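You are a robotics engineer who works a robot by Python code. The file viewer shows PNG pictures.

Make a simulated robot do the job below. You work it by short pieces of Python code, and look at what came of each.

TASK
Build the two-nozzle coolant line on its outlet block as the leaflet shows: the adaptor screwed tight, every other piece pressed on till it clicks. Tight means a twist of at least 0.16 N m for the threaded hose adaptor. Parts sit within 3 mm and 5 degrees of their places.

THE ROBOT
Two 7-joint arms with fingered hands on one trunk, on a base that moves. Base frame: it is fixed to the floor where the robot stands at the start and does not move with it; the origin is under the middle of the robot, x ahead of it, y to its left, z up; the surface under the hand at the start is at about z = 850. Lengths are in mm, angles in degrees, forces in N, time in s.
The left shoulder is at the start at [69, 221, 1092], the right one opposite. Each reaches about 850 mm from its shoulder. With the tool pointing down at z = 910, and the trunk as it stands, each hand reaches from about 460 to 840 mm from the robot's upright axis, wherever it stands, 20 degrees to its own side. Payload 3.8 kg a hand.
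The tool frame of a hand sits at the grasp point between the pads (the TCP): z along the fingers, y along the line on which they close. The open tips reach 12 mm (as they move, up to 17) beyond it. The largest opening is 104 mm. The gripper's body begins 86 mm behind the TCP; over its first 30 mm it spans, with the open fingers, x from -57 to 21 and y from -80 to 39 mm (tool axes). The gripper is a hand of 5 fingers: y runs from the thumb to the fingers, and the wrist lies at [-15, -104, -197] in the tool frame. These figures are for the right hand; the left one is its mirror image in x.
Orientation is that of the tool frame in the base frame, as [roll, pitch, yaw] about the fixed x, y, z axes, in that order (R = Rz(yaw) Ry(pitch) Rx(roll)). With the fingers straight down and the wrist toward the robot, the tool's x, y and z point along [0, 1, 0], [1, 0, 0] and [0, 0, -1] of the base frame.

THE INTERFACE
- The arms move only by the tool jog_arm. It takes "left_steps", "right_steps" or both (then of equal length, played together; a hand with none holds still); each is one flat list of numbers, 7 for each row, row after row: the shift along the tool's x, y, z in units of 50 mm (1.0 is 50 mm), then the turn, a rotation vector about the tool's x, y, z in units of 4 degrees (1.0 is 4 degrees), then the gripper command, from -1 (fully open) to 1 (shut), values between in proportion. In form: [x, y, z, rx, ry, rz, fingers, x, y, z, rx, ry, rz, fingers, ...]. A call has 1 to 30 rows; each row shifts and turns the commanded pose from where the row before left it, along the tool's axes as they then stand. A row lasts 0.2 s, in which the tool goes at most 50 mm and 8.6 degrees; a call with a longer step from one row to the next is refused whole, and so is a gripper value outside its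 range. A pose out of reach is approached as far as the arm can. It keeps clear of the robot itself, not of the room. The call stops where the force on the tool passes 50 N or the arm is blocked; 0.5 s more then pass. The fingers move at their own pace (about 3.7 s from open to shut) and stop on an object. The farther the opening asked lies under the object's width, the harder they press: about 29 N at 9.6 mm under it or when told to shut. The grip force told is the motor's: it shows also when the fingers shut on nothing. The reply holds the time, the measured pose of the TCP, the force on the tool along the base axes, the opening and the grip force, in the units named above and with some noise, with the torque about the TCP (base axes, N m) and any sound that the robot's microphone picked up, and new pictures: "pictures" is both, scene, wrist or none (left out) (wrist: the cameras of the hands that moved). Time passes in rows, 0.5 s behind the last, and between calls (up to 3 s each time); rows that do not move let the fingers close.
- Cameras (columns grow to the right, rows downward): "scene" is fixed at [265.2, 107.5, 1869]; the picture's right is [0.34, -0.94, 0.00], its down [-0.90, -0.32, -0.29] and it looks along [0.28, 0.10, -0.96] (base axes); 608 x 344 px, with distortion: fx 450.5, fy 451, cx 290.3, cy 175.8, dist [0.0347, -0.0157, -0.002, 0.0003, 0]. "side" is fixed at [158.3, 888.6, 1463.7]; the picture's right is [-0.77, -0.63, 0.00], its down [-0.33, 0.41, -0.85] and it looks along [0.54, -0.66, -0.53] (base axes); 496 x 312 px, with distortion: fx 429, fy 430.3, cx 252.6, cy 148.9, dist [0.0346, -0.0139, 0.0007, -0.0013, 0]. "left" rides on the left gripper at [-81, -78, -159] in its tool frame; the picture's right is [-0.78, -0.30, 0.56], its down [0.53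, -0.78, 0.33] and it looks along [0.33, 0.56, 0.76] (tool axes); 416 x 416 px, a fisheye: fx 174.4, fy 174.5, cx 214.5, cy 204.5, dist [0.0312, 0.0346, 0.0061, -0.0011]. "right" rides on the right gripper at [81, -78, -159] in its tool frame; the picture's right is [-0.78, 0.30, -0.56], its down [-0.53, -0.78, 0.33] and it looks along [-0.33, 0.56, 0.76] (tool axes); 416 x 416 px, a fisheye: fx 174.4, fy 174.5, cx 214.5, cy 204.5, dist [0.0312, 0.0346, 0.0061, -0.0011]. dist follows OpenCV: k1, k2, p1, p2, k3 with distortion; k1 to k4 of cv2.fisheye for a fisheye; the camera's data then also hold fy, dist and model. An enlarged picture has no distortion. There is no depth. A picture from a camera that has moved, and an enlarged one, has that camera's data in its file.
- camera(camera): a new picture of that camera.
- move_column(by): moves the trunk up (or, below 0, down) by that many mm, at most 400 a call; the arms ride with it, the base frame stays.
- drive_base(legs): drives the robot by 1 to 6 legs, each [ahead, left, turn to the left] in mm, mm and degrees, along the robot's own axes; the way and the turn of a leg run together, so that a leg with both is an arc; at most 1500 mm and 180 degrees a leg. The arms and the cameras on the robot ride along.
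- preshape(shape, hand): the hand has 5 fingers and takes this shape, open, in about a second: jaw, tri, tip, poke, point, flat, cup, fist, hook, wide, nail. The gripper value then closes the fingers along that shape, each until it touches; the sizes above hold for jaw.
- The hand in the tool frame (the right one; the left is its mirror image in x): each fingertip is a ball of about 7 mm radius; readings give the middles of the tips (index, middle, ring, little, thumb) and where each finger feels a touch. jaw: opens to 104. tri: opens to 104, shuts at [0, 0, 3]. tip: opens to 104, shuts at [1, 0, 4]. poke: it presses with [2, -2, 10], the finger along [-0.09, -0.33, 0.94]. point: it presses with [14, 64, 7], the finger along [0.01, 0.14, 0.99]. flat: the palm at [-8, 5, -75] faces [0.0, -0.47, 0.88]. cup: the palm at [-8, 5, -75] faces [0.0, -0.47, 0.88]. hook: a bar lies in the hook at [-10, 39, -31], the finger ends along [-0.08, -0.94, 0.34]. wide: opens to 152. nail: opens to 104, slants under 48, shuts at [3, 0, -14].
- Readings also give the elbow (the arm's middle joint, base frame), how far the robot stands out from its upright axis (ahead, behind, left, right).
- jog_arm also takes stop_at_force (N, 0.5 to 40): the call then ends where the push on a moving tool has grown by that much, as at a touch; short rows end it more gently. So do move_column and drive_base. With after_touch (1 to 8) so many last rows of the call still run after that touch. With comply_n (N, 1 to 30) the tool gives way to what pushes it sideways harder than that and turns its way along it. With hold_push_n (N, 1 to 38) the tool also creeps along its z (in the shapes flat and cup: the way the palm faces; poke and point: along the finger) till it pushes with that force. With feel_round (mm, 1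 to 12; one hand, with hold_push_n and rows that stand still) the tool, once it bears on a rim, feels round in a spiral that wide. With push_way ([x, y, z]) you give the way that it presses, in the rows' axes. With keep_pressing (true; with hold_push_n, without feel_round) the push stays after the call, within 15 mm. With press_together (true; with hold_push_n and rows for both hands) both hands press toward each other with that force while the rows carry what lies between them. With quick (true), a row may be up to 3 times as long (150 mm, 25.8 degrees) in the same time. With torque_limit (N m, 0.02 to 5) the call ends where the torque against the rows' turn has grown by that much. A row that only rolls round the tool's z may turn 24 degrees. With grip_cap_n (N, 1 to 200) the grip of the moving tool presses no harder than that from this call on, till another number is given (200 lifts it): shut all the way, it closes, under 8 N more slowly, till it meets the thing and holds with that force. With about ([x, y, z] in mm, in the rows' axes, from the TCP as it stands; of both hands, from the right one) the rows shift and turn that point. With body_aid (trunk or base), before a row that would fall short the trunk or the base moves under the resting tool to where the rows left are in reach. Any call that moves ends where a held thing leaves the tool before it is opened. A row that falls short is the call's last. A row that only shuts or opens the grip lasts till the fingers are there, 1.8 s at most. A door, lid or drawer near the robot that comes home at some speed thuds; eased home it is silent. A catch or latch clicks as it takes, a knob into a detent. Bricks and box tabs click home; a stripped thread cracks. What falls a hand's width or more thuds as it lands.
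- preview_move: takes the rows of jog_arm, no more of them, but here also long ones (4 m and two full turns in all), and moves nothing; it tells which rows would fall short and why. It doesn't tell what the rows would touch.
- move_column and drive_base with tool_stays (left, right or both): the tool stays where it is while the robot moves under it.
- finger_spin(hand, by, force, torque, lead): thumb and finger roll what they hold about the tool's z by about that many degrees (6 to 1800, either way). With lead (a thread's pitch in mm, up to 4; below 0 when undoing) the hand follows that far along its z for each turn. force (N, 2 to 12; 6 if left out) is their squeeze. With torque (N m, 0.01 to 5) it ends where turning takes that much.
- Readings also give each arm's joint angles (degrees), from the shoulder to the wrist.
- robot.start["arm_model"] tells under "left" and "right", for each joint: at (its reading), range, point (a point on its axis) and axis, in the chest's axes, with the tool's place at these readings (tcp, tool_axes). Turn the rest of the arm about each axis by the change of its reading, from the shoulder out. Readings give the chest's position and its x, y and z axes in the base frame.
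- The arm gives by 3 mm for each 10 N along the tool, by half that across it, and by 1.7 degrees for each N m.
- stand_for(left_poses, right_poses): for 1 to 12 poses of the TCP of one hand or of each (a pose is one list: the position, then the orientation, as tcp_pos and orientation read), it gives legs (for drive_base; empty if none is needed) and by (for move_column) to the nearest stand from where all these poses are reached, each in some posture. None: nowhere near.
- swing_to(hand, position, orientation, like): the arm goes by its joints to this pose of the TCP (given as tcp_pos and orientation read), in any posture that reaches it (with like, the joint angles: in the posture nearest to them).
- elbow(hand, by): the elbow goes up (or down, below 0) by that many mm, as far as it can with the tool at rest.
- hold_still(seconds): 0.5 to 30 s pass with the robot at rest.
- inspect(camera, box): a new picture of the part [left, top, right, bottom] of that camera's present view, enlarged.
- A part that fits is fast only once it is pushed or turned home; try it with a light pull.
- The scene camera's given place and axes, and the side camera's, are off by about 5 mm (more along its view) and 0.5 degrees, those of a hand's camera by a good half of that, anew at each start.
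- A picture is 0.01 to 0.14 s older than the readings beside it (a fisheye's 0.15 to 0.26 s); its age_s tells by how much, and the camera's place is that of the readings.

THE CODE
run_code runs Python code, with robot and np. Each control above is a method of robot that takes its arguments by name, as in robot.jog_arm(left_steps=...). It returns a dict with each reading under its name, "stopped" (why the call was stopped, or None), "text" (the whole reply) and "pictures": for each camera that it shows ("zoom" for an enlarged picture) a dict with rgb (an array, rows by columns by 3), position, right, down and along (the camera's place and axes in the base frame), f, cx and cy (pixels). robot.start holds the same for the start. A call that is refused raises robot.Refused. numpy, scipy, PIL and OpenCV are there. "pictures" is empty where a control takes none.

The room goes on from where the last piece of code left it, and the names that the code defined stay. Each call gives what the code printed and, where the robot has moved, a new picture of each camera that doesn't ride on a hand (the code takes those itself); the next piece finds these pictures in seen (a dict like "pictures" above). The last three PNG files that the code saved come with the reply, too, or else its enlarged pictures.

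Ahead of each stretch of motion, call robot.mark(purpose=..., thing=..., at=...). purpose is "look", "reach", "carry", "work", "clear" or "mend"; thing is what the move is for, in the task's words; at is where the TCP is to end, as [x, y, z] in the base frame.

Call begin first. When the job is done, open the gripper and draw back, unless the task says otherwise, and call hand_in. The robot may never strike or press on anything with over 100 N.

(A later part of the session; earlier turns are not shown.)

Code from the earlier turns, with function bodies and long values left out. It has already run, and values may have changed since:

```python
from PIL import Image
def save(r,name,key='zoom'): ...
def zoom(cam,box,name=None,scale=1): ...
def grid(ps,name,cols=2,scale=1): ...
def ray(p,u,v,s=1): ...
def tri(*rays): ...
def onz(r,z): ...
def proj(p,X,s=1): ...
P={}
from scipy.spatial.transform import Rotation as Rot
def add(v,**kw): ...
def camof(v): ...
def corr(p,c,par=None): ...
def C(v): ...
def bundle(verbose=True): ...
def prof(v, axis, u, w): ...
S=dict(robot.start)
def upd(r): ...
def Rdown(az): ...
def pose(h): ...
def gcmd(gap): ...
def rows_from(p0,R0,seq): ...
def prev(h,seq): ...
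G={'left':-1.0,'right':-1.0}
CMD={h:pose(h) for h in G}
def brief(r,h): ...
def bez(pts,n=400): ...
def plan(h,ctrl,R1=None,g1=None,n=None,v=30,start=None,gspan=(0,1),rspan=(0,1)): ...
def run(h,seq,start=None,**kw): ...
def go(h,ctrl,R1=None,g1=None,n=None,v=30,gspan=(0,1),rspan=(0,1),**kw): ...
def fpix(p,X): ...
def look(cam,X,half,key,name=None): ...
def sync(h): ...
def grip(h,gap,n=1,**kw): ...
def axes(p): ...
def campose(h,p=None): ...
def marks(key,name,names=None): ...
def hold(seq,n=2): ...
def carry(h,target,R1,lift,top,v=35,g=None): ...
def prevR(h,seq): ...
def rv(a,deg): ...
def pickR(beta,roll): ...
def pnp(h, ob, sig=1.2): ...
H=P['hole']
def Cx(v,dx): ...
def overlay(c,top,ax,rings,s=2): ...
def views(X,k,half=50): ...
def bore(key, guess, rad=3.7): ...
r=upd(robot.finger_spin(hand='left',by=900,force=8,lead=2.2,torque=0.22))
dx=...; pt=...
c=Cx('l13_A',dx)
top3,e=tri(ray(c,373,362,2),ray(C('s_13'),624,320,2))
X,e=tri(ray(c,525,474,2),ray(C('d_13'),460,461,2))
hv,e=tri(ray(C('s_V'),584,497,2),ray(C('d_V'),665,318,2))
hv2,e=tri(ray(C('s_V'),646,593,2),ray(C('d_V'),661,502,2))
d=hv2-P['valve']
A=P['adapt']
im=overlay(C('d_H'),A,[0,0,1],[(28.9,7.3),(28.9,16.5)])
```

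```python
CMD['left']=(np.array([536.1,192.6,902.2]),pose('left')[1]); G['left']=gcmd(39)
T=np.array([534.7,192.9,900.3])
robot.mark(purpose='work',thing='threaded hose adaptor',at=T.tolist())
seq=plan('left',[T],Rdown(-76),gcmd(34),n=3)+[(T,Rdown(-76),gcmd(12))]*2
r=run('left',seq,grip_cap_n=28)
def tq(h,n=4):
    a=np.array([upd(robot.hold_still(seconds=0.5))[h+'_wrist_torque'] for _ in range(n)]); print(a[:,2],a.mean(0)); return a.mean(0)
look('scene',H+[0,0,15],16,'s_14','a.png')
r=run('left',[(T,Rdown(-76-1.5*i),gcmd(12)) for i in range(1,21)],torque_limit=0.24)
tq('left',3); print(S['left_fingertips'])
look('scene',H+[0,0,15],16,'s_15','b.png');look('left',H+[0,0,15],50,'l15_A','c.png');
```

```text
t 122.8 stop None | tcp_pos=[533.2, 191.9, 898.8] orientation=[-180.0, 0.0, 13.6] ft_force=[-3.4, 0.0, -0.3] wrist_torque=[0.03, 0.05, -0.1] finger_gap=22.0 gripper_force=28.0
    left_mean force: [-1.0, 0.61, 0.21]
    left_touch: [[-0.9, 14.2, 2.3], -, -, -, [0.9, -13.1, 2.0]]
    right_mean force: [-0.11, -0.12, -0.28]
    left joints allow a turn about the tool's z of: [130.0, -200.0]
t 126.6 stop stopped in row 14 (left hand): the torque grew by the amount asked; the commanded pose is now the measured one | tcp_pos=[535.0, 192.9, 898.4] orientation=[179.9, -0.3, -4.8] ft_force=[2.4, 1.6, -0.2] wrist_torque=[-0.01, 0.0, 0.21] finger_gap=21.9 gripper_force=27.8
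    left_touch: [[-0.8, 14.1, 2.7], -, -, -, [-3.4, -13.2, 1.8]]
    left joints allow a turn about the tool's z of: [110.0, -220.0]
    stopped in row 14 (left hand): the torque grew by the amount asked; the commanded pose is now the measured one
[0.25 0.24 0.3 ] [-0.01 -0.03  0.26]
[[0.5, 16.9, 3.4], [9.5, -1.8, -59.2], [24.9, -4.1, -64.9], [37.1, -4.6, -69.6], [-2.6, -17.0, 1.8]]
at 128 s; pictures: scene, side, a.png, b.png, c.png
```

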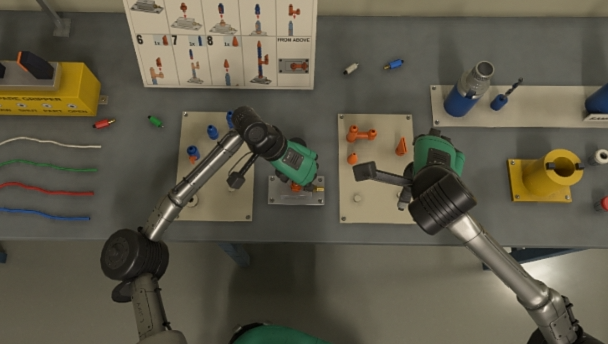

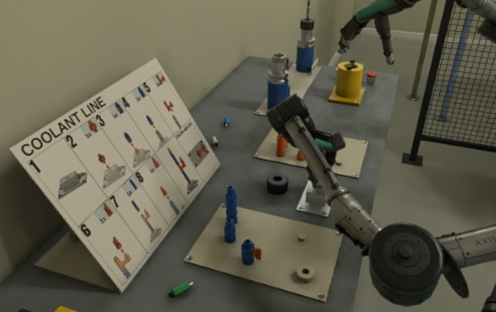

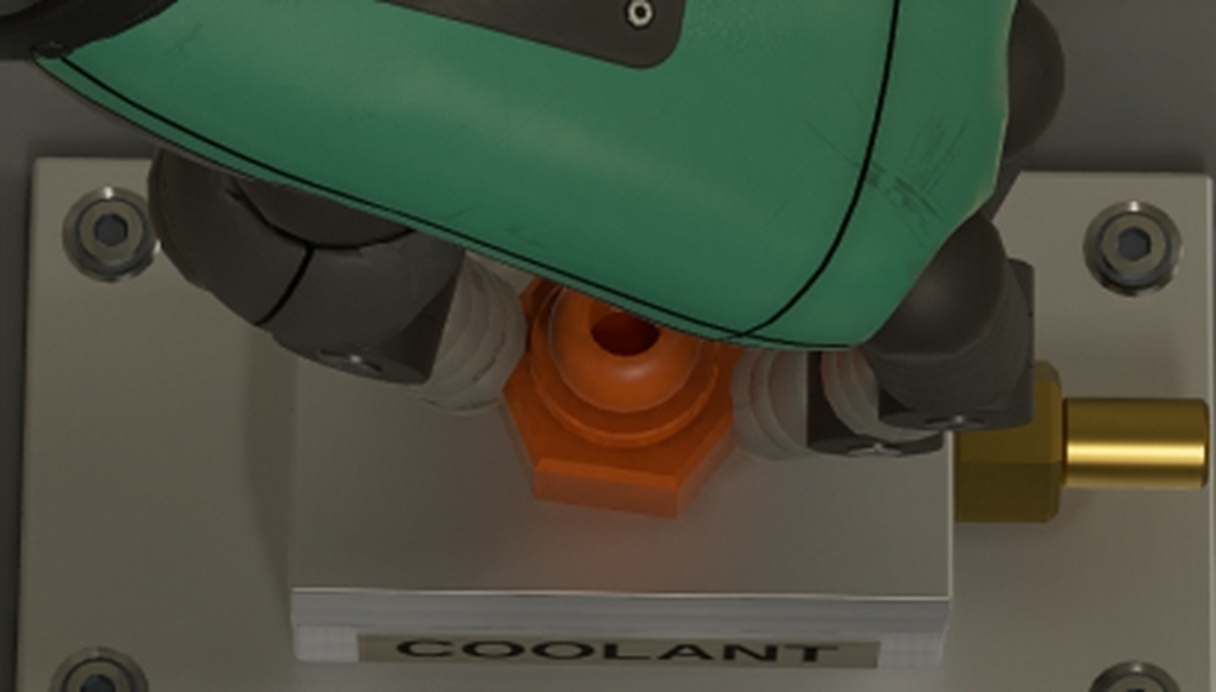

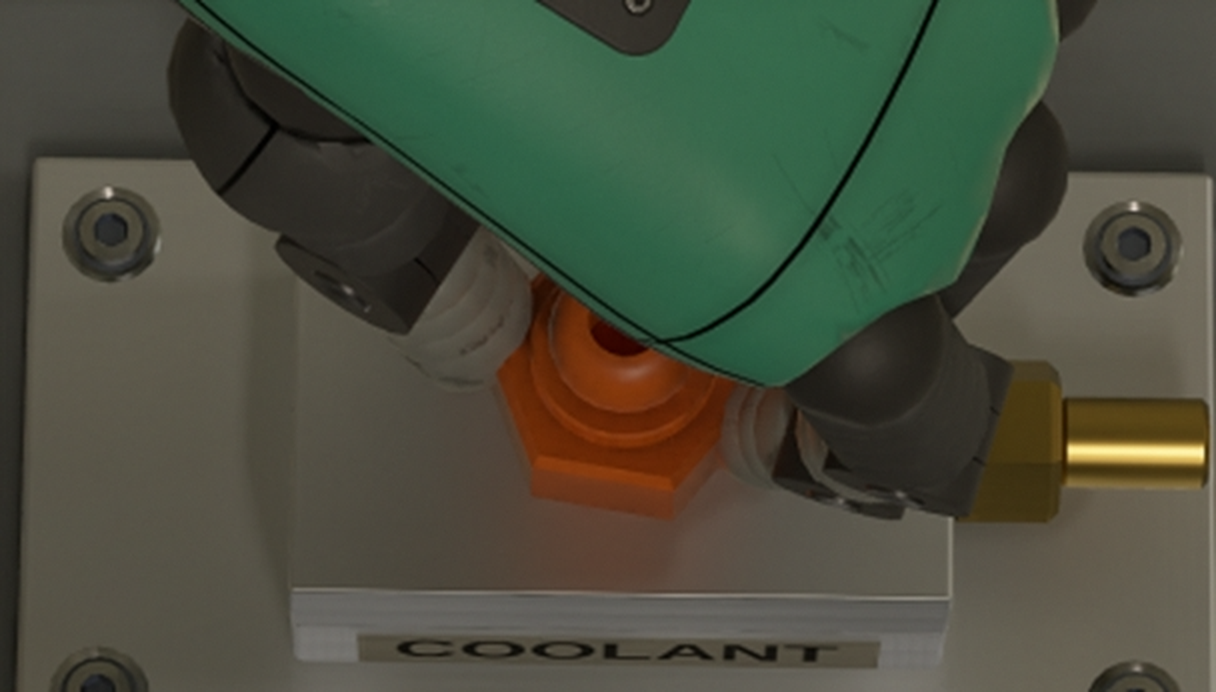

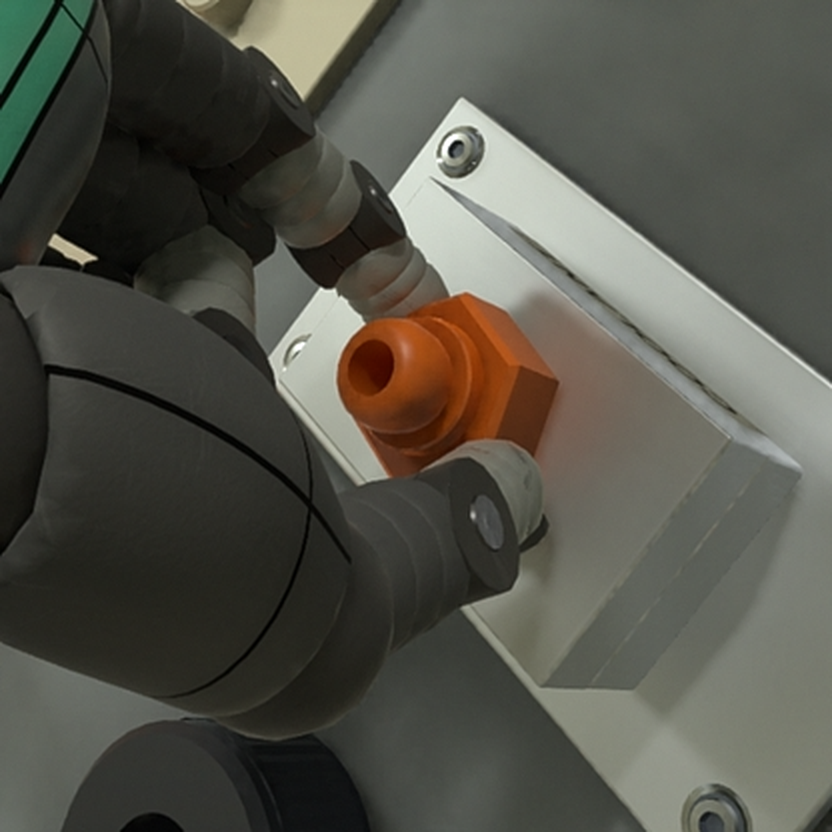

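```python
V=np.array([531.5,446.2,904.7]); sync('left'); CMD['left']=(np.array([534.7,192.8,898.8]),pose('left')[1])
p,R=CMD['left']
robot.mark(purpose='clear',thing='threaded hose adaptor',at=(p+[0,0,30]).tolist())
g=gcmd(42); r=run('left',[(p,R,g)])
robot.mark(purpose='reach',thing='valve',at=[V[0],V[1],880])
seq=hold(carry('left',(V[0],V[1],945),Rdown(-62),28,975,v=40),1); print(len(seq))
r=run('left',seq)
r=upd(robot.preshape(shape='tri',hand='left')); G['left']=-1.; brief(r,'left'); print(S['left_fingertips'],campose('left')[0])
look('left',V+[0,0,20],75,'l16_A');marks('l16_A','a.png')
look('side',H+[0,0,15],18,'d_16','b.png');look('scene',H+[0,0,15],16,'s_16','c.png');
```

```text
t 129.6 stop None | tcp_pos=[534.5, 192.8, 898.2] orientation=[179.8, -0.2, -5.2] ft_force=[0.2, -0.7, -0.3] wrist_torque=[0.0, -0.01, -0.02] finger_gap=43.4 gripper_force=0.0
    left_mean force: [-0.08, 0.21, -0.28]
    right_mean force: [0.09, 0.0, 0.0]
    left joints allow a turn about the tool's z of: [110.0, -220.0]
15
t 133.0 stop None | tcp_pos=[532.3, 445.7, 946.0] orientation=[-179.6, 0.1, 27.5] ft_force=[0.1, 0.0, 0.1] wrist_torque=[-0.01, -0.03, 0.02] finger_gap=43.4 gripper_force=0.0
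    left joints allow a turn about the tool's z of: [40.0, -140.0]
t 133.9 stop None | tcp_pos=[532.2, 445.7, 946.2] orientation=[-179.7, 0.2, 27.5] ft_force=[0.2, 0.3, 0.1] wrist_torque=[0.02, 0.01, -0.01] finger_gap=101.5 gripper_force=0.0
[[-8.1, 58.1, 2.3], [8.6, 55.3, 4.5], [24.4, -7.2, -56.4], [37.2, -8.6, -61.9], [0.0, -58.7, 2.1]] [532.68 446.61 946.58]
l16_A valve 438.4 384.2
l16_A short 270.4 318.9
l16_A long 135.4 172.7
l16_A Lscr_BL 267.3 583.8
l16_A Lscr_BR 219.8 202.5
l16_A Lpeg 637.1 65.0
l16_A Lcor_BL 255.9 614.5
at 134 s; pictures: scene, side, a.png, b.png, c.png
```

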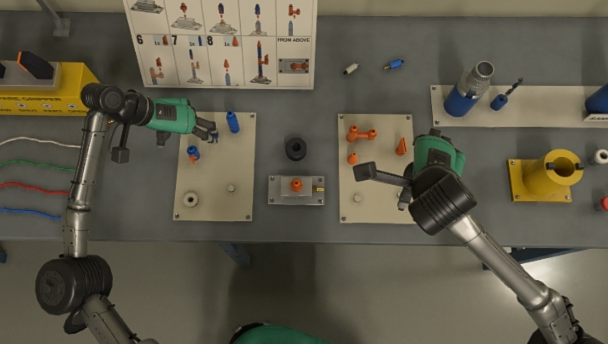

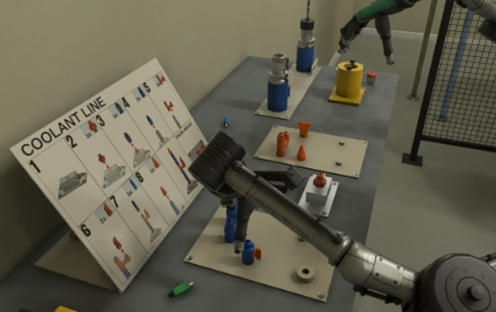

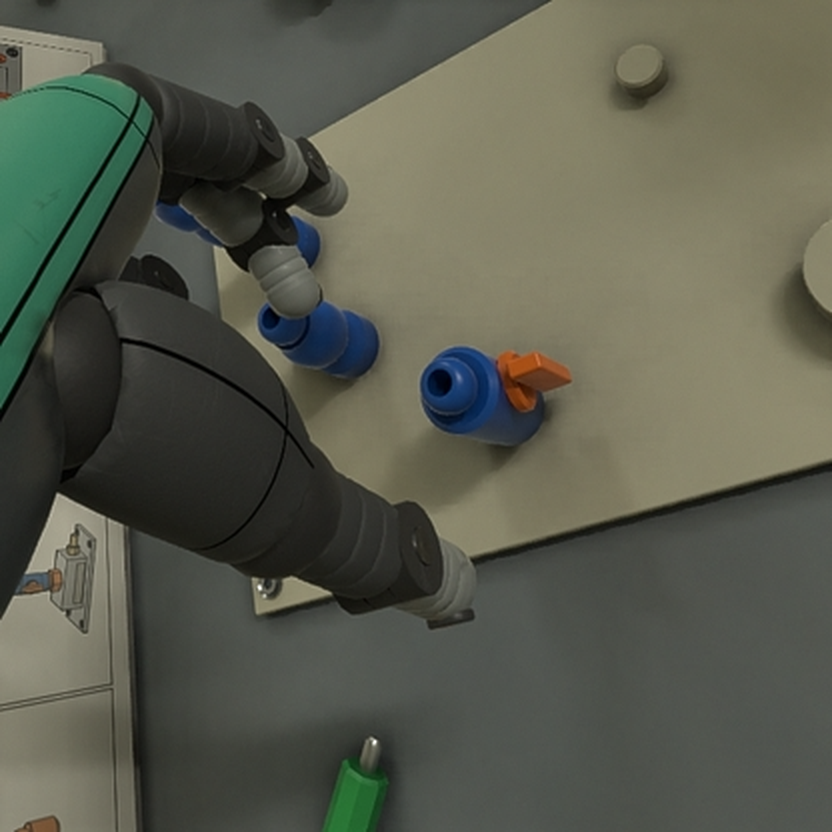

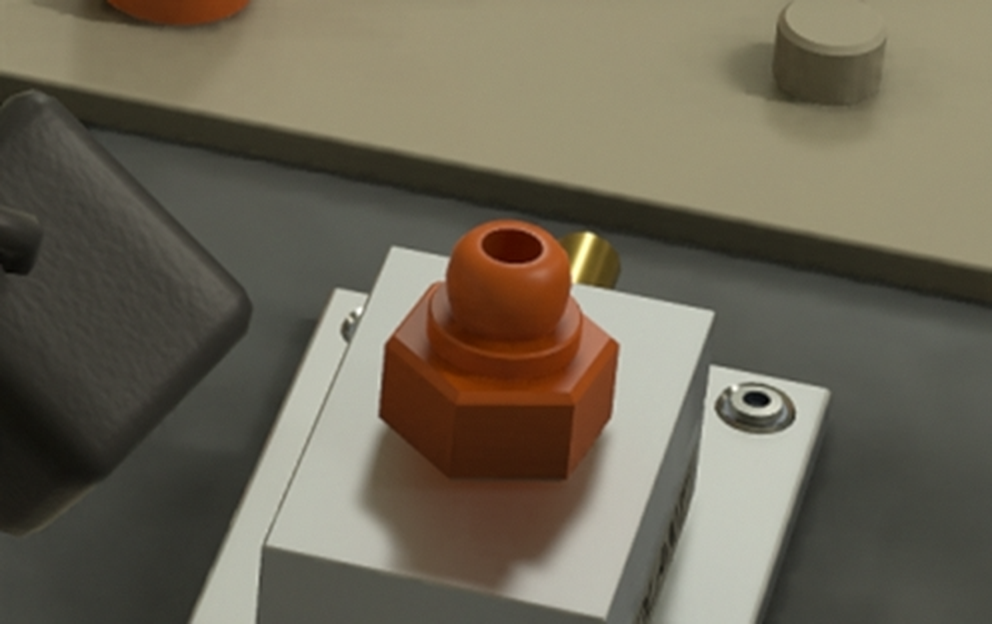

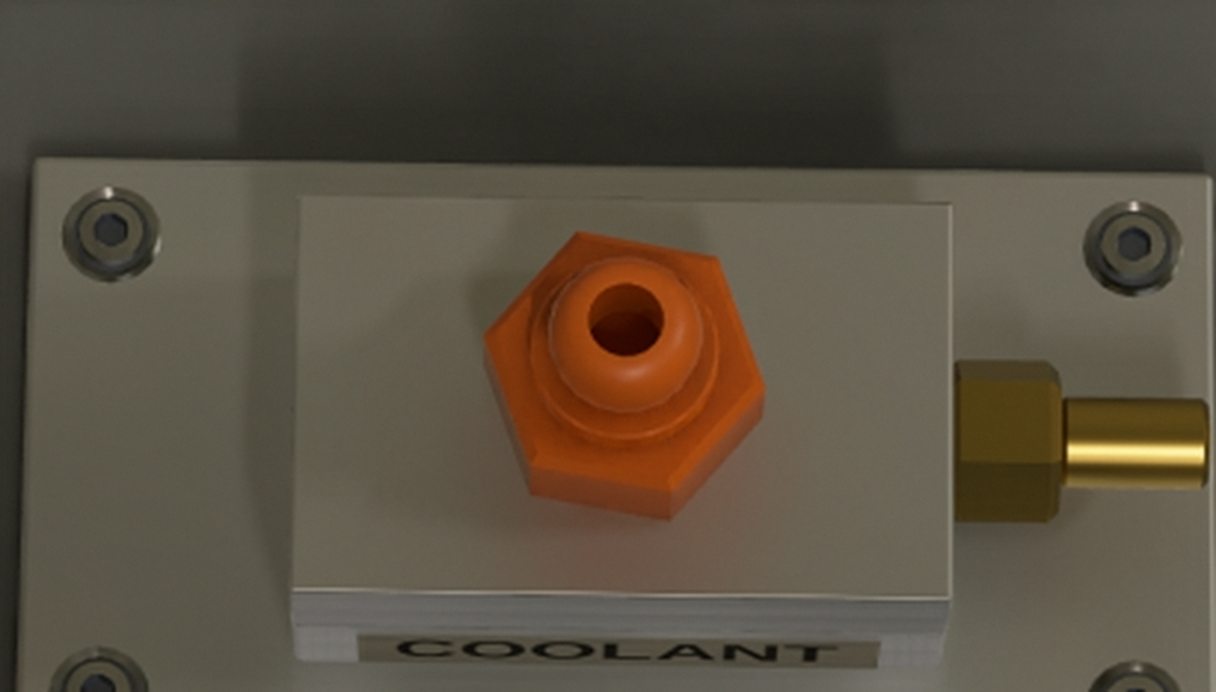

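```python
AT,e=tri(ray(C('d_16'),512,245,2),ray(C('s_16'),626,319,2)); print(AT,e,AT-H); P['ad_top']=AT
pt,Rt,dx=pnp('left',[('valve','l16_A',440,383),('short','l16_A',271,319),('Lpeg','l16_A',638,64),('Lscr_BL','l16_A',268,585)]);print(pt)
CMD['left']=(pt,pose('left')[1]); T=np.array([V[0],V[1],882.]); Rv=Rdown(-62)
seq=hold(plan('left',[(T[0],T[1],915),T],Rv,gcmd(40),n=12,gspan=(0,.85)),3)
r=run('left',seq); print(S['left_fingertips'],campose('left')[0])
look('left',V+[0,0,-20],60,'l17_A');marks('l17_A','a.png')
look('side',V+[0,0,-15],26,'d_17','b.png');look('scene',V+[0,0,-15],18,'s_17','c.png');
```

```text
[534.81 192.86 912.84] [0.09, 0.09] [-0.09 -0.15 28.53]
shift [ 0.57  0.07 -0.36  0.01  0.    0.02] res [-0.4  1.   0.1 -0.4  0.4  0.1 -0.  -0.9]
[533.25 446.68 946.22]
t 136.9 stop None | tcp_pos=[532.3, 445.6, 881.7] orientation=[179.7, -0.2, 28.1] ft_force=[-0.4, 1.3, 0.4] wrist_torque=[0.03, 0.0, -0.02] finger_gap=40.4 gripper_force=0.0
    left_mean force: [-0.27, -0.07, 0.57]
    right_mean force: [0.04, -0.07, -0.2]
    left joints allow a turn about the tool's z of: [50.0, -240.0]
[[-8.6, 27.3, 5.5], [8.3, 27.1, 3.9], [24.4, -7.2, -56.4], [37.3, -9.1, -61.9], [0.1, -27.8, 1.9]] [530.44 446.14 881.93]
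l17_A valve 354.8 362.5
l17_A short 123.1 266.0
l17_A Lscr_BL 135.4 696.2
l17_A Lscr_BR 117.2 110.7
l17_A Lcor_BL 117.3 745.1
at 137 s; pictures: scene, side, a.png, b.png, c.png
```

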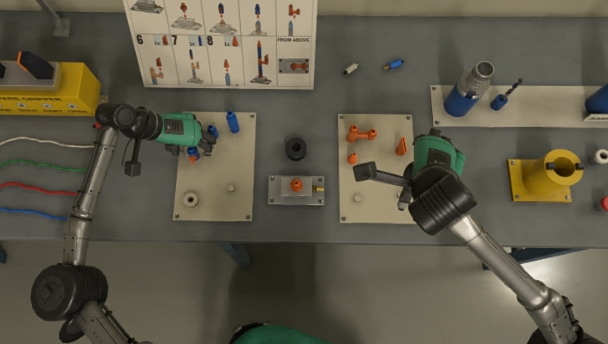

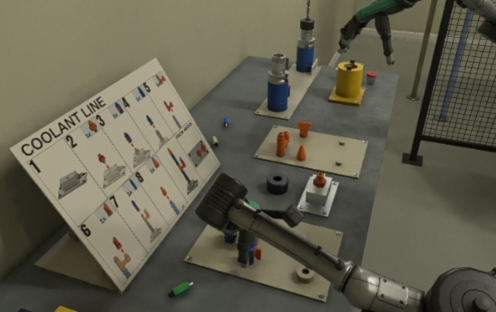

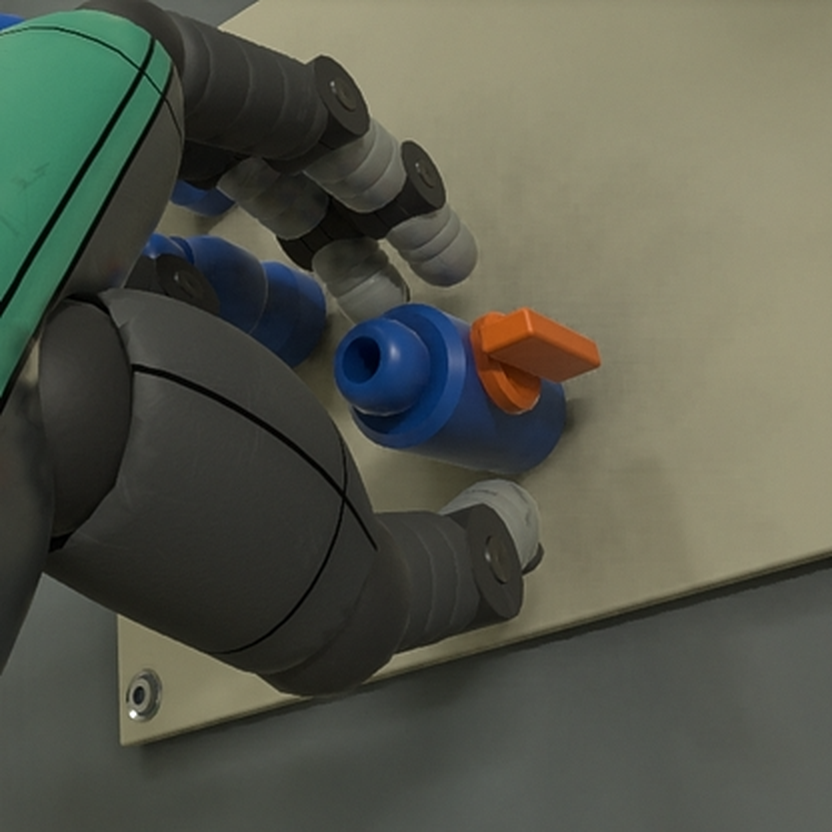

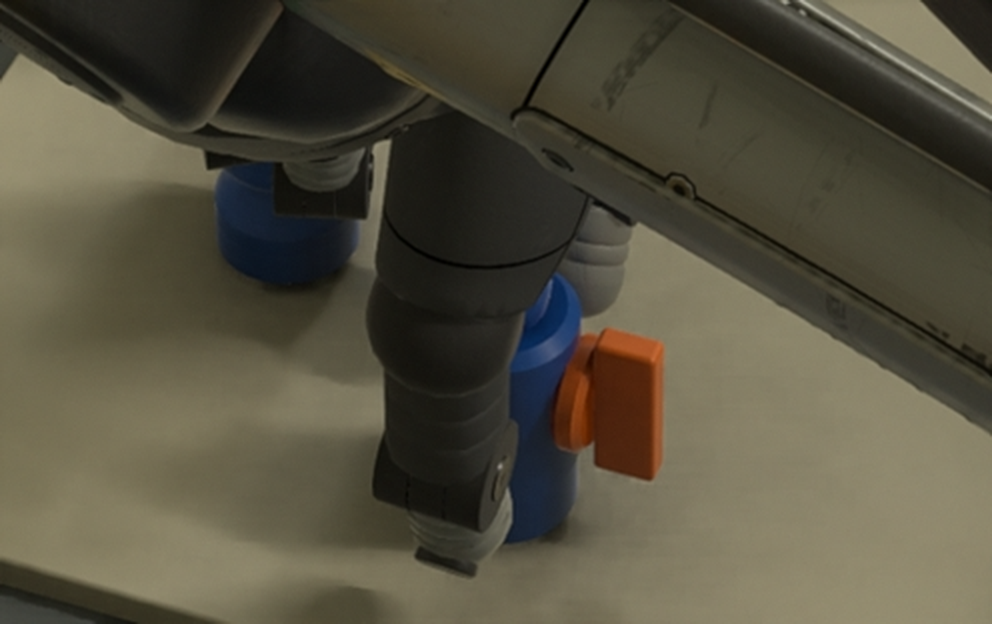

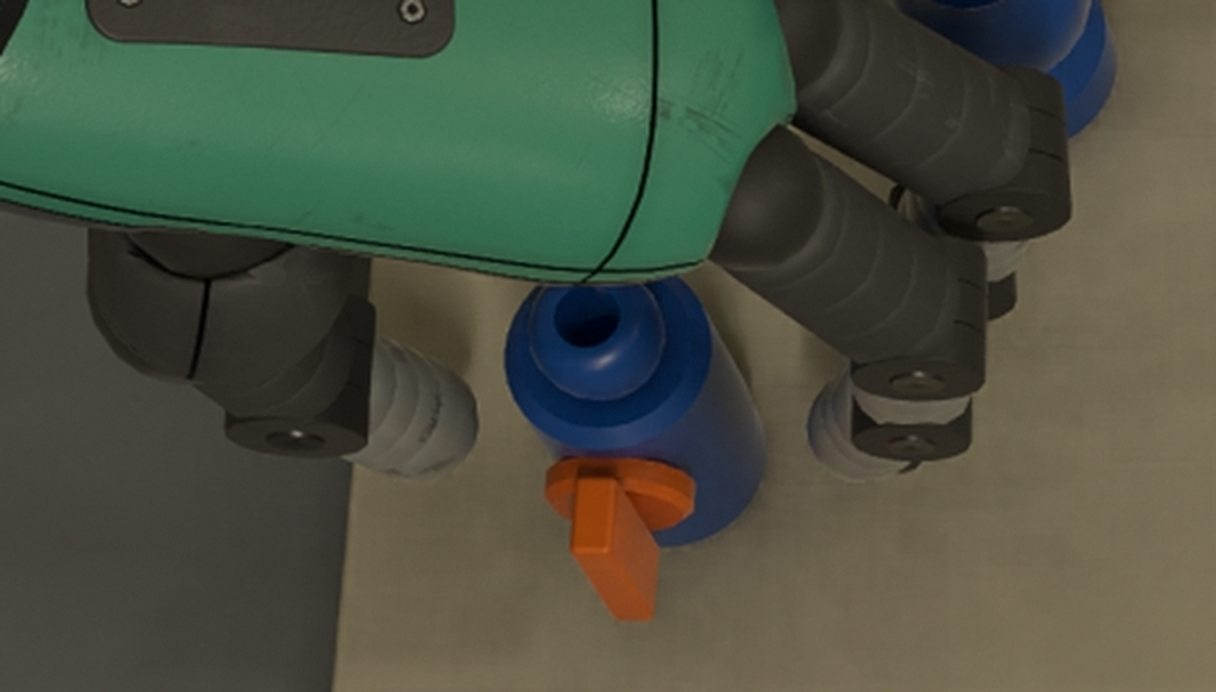

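```python
r=grip('left',12,3,grip_cap_n=28); print(S['left_fingertips'],campose('left')[0])
look('left',V+[0,0,-20],60,'l18_A');marks('l18_A','a.png')
look('side',V+[0,0,-15],26,'d_18','b.png');look('scene',V+[0,0,-15],18,'s_18','c.png');
```

```text
t 138.6 stop None | tcp_pos=[532.4, 445.6, 881.7] orientation=[179.7, -0.2, 28.1] ft_force=[-0.5, 0.7, 0.9] wrist_torque=[-0.01, 0.02, -0.05] finger_gap=17.8 gripper_force=13.0
    left_mean force: [-0.25, 0.42, 0.09]
    left_touch: [[-7.0, 10.5, 3.5], [5.5, 11.2, 2.5], -, -, [0.5, -12.2, 1.8]]
    right_mean force: [0.25, 0.25, 0.09]
    left joints allow a turn about the tool's z of: [50.0, -240.0]
[[-9.0, 15.1, 3.6], [9.5, 13.9, 4.1], [24.6, -7.0, -64.2], [36.3, -6.4, -69.2], [-0.5, -17.1, 2.5]] [530.46 446.13 881.93]
l18_A valve 354.8 362.5
l18_A short 123.1 266.1
l18_A Lscr_BL 135.5 696.3
l18_A Lscr_BR 117.1 110.8
l18_A Lcor_BL 117.4 745.3
at 139 s; pictures: scene, side, a.png, b.png, c.png
```

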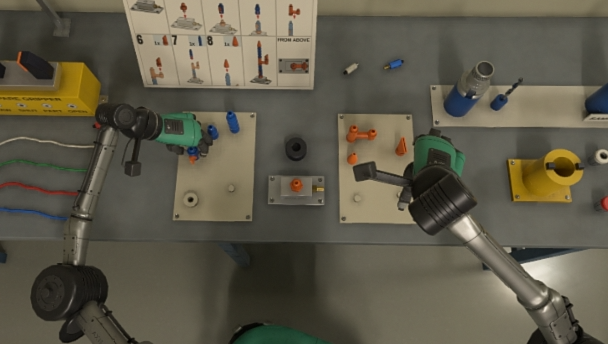

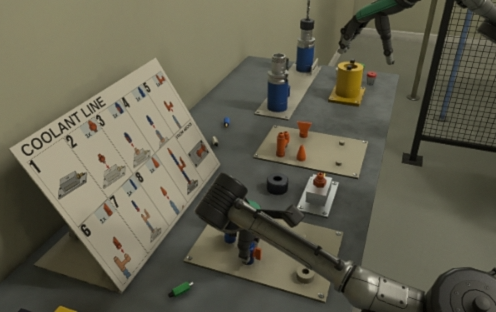

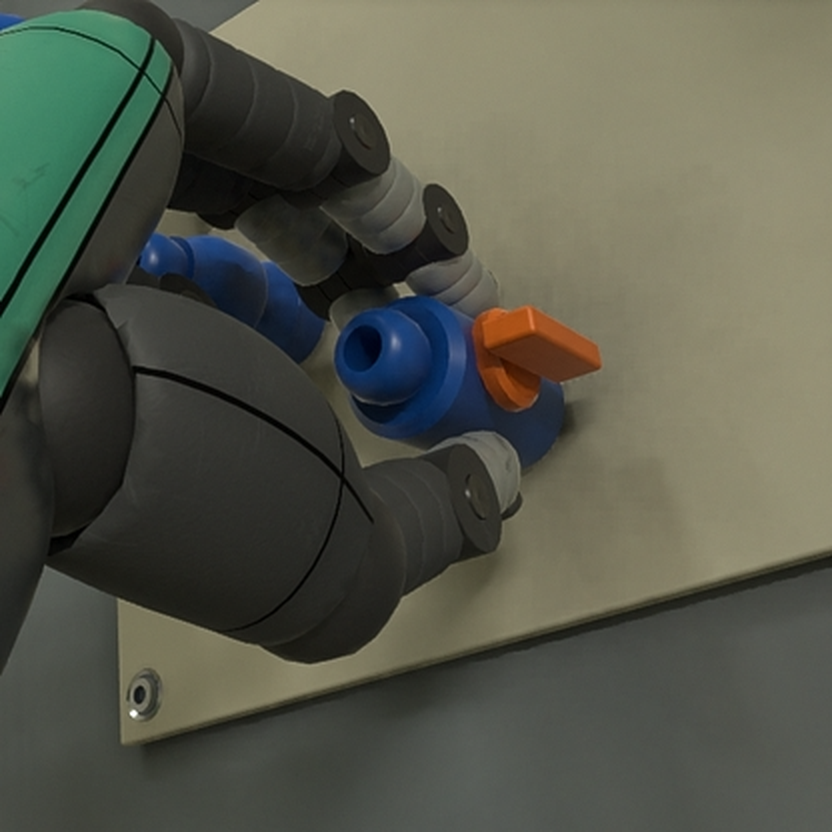

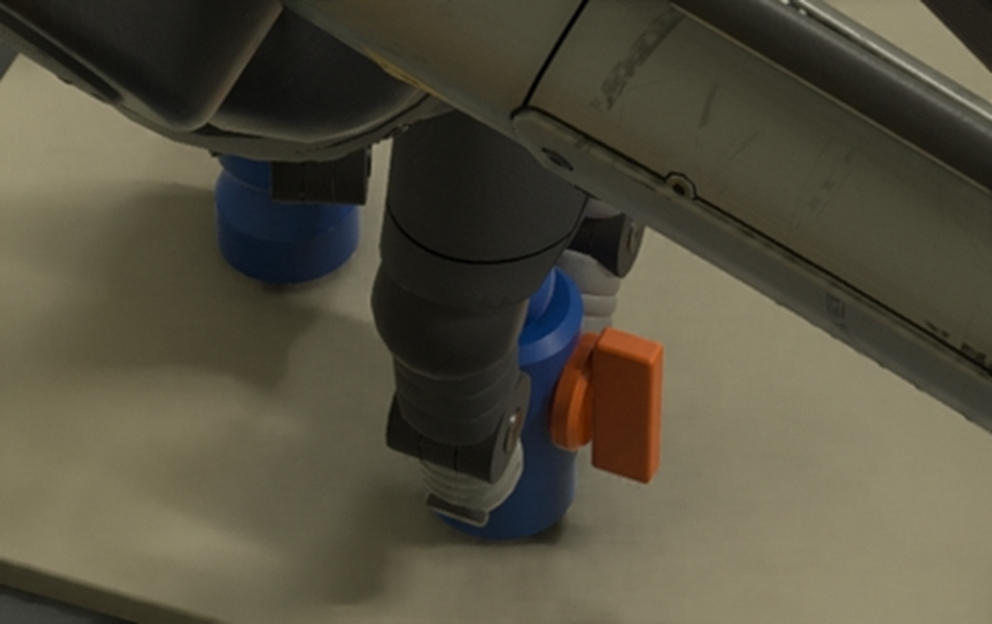

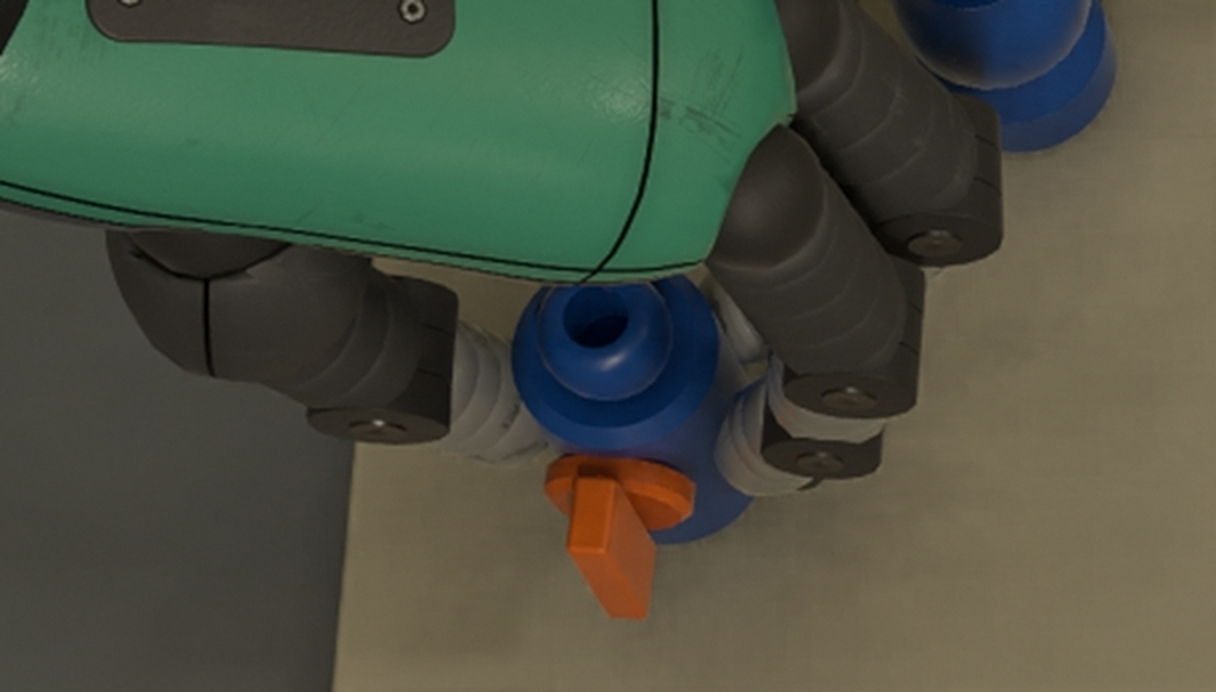

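```python
r=grip('left',0,3); print(S['left_fingertips'])
def even(h):
    t=S.get(h+'_touch'); 
    try: return abs(t[4][0]-(t[0][0]+t[1][0])/2)<3.5
    except Exception as e: print(t); return False
if even('left'):
    T=np.array([AT[0]-0.3,AT[1]+0.8,947.]); Rv=Rdown(-60.5)
    robot.mark(purpose='carry',thing='valve',at=T.tolist())
    r=run('left',hold(carry('left',T,Rv,30,985,v=35),3)); print(S['left_fingertips'],campose('left')[0])
    views(AT+[0,0,15],19,62); look('side',AT+[0,0,22],24,'d_19','b.png')
```

```text
t 139.4 stop None | tcp_pos=[532.3, 445.7, 881.7] orientation=[179.7, -0.2, 28.1] ft_force=[-0.2, 1.3, 0.6] wrist_torque=[0.0, 0.03, -0.01] finger_gap=16.9 gripper_force=19.4
    left_mean force: [-0.37, 0.0, 0.17]
    left_touch: [[-8.0, 11.9, 3.7], [4.6, 11.3, 4.3], -, -, [-0.1, -11.1, 2.5]]
    right_mean force: [0.37, 0.06, 0.12]
    left joints allow a turn about the tool's z of: [50.0, -240.0]
[[-10.0, 15.3, 3.7], [9.5, 13.9, 4.1], [24.4, -3.4, -65.4], [36.6, -5.9, -69.5], [-0.5, -17.1, 2.5]]
t 143.3 stop None | tcp_pos=[533.9, 193.5, 947.3] orientation=[179.7, -0.2, 29.5] ft_force=[0.3, -0.4, 0.2] wrist_torque=[-0.03, -0.01, -0.02] finger_gap=15.3 gripper_force=20.0
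    left_mean force: [0.03, -0.05, -0.33]
    left_touch: [[-7.4, 10.8, 4.0], [6.7, 10.6, 5.2], -, -, [-1.2, -11.8, 2.0]]
    right_mean force: [0.05, 0.08, 0.04]
    left joints allow a turn about the tool's z of: [140.0, -200.0]
[[-8.3, 15.1, 4.3], [9.5, 13.9, 4.1], [24.4, -3.4, -65.4], [36.6, -5.9, -69.5], [-1.3, -16.6, 2.8]] [535.44 193.33 945.85]
l19_A hole 505.1 419.2
l19_A blk_FL 635.6 552.4
l19_A blk_BL 455.2 595.7
l19_A blk_BR 402.3 311.2
l19_A blk_FR 553.2 252.4
at 143 s; pictures: scene, side, a.png, c.png, b.png
```

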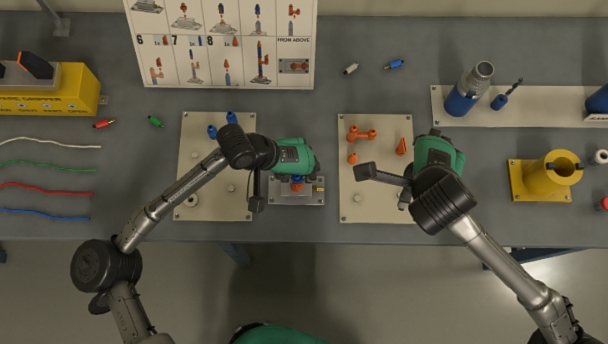

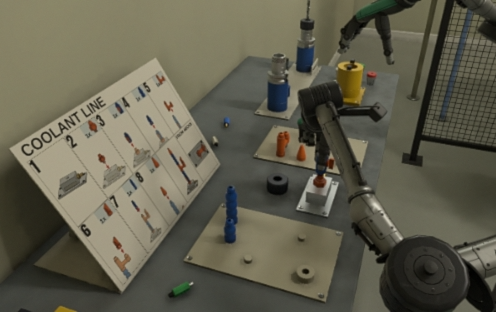

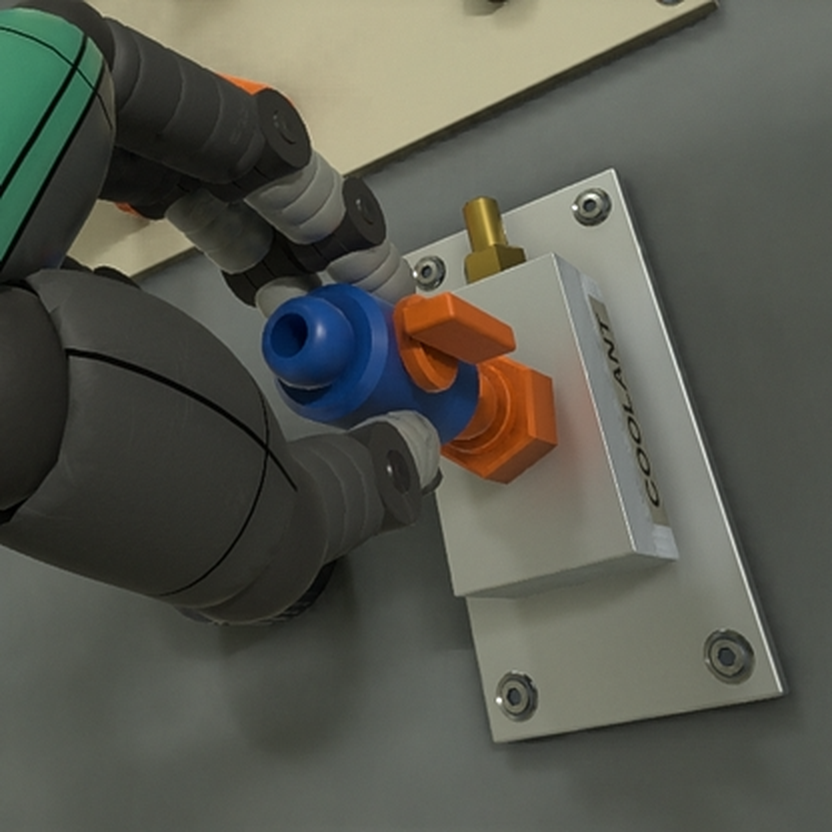

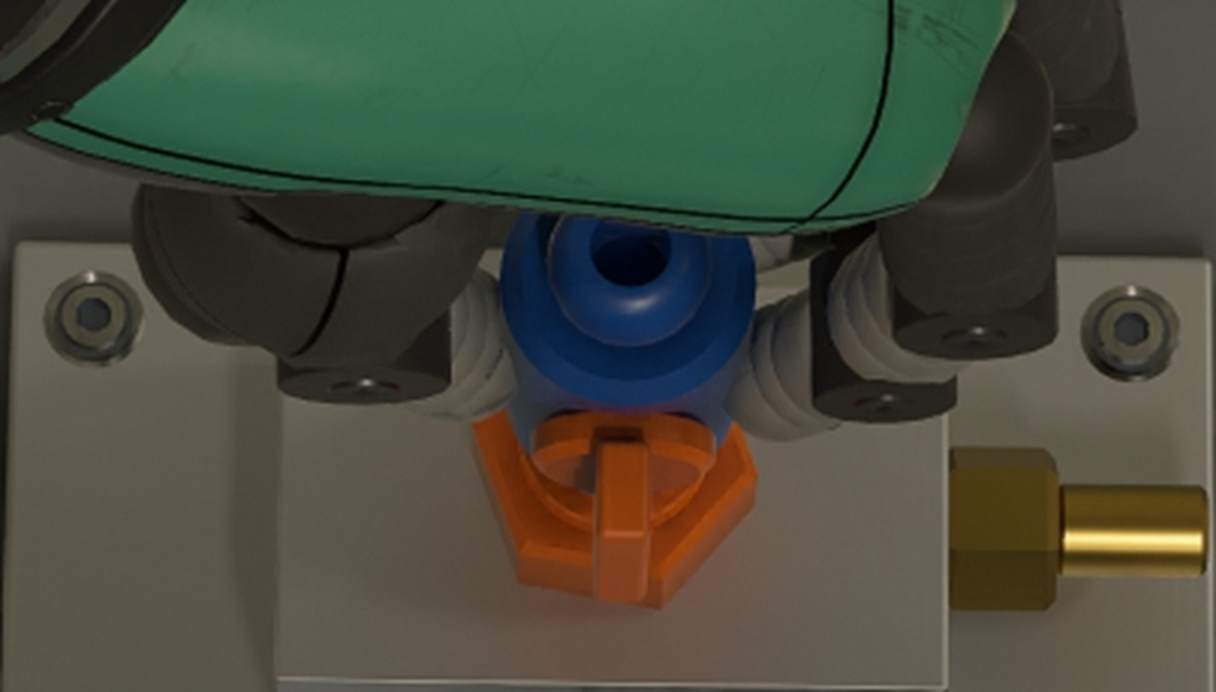

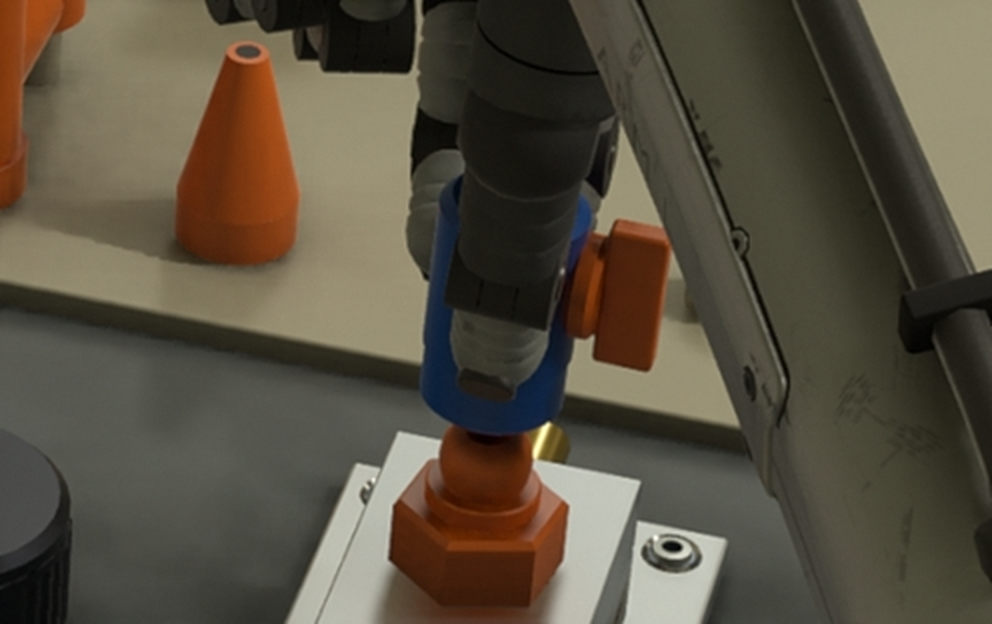

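```python
pt,Rt,dx=pnp('left',[('blk_FL','l19_A',635,553),('blk_FR','l19_A',554,253),('blk_BL','l19_A',455,596),('bscr_FR','l19_A',590,205),('bscr_BL','l19_A',515,696),('bscr_FL','l19_A',728,656),('bscr_BR','l19_A',426,271)]);print(pt)
c=Cx('l19_A',dx)
vt,e=tri(ray(c,290,335,2),ray(C('s_19'),631,248,2)); print(vt-AT,e)
h1,e=tri(ray(c,452,303,2),ray(C('s_19'),623,533,2),ray(C('d_19'),670,236,2)); print(h1-vt,e)
h2,e=tri(ray(c,513,339,2),ray(C('s_19'),620,600,2),ray(C('d_19'),656,361,2)); print(h2-vt,e)
M0=np.array([[0,0,0],hv-[531.61,446.14,904.6],hv2-[531.61,446.14,904.6]]); print(M0,np.degrees(np.arctan2(M0[1,1],M0[1,0]))+360)
M1=np.array([vt,h1,h2]); Rr,_=Rot.align_vectors(M1-M1.mean(0),M0-M0.mean(0)); print(np.degrees(Rr.as_rotvec()))
VA=[(0,3.7),(5.5,7.75),(13.5,12.5),(51.3,11.8)]
def show3(cs,top,ax,rings,name='a.png',mid=25,size=46):
    ims=[]
    for c in cs:
        X=top-np.array(ax)*mid; pxmm=c['f']/((X-c['position'])@c['along']); s=int(max(2,round(760/(2*size*pxmm)))); im=overlay(c,top,ax,rings,s)
        im=np.pad(im,((400,400),(400,400),(0,0))); u,v=proj(c,X,s).astype(int)+400; ims.append(im[v-380:v+380,u-330:u+330])
    grid(ims,name,len(ims))
show3([c,C('d_19'),C('s_19')],vt,[0,0,1],VA)
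```

```text
shift [-0.15  0.08  0.48 -0.02  0.01  0.03] res [ 0.7 -1.5 -0.6 -0.8  0.7 -1.2  0.5  0.7 -1.5  1.4 -0.5  1.2  0.8  0.4]
[535.29 193.41 946.33]
[-0.48 -1.06 55.75] [0.04, 0.04]
[-24.33  -8.05 -10.97] [0.34, 0.18, 0.17]
[-24.25  -7.7  -35.48] [0.48, 0.35, 0.25]
[[  0.     0.     0.  ]
 [-24.34  -8.49 -11.33]
 [-24.2   -8.48 -36.99]] 199.22321885317763
[ 0.57  0.86 -0.56]
at 143 s; pictures: a.png
```

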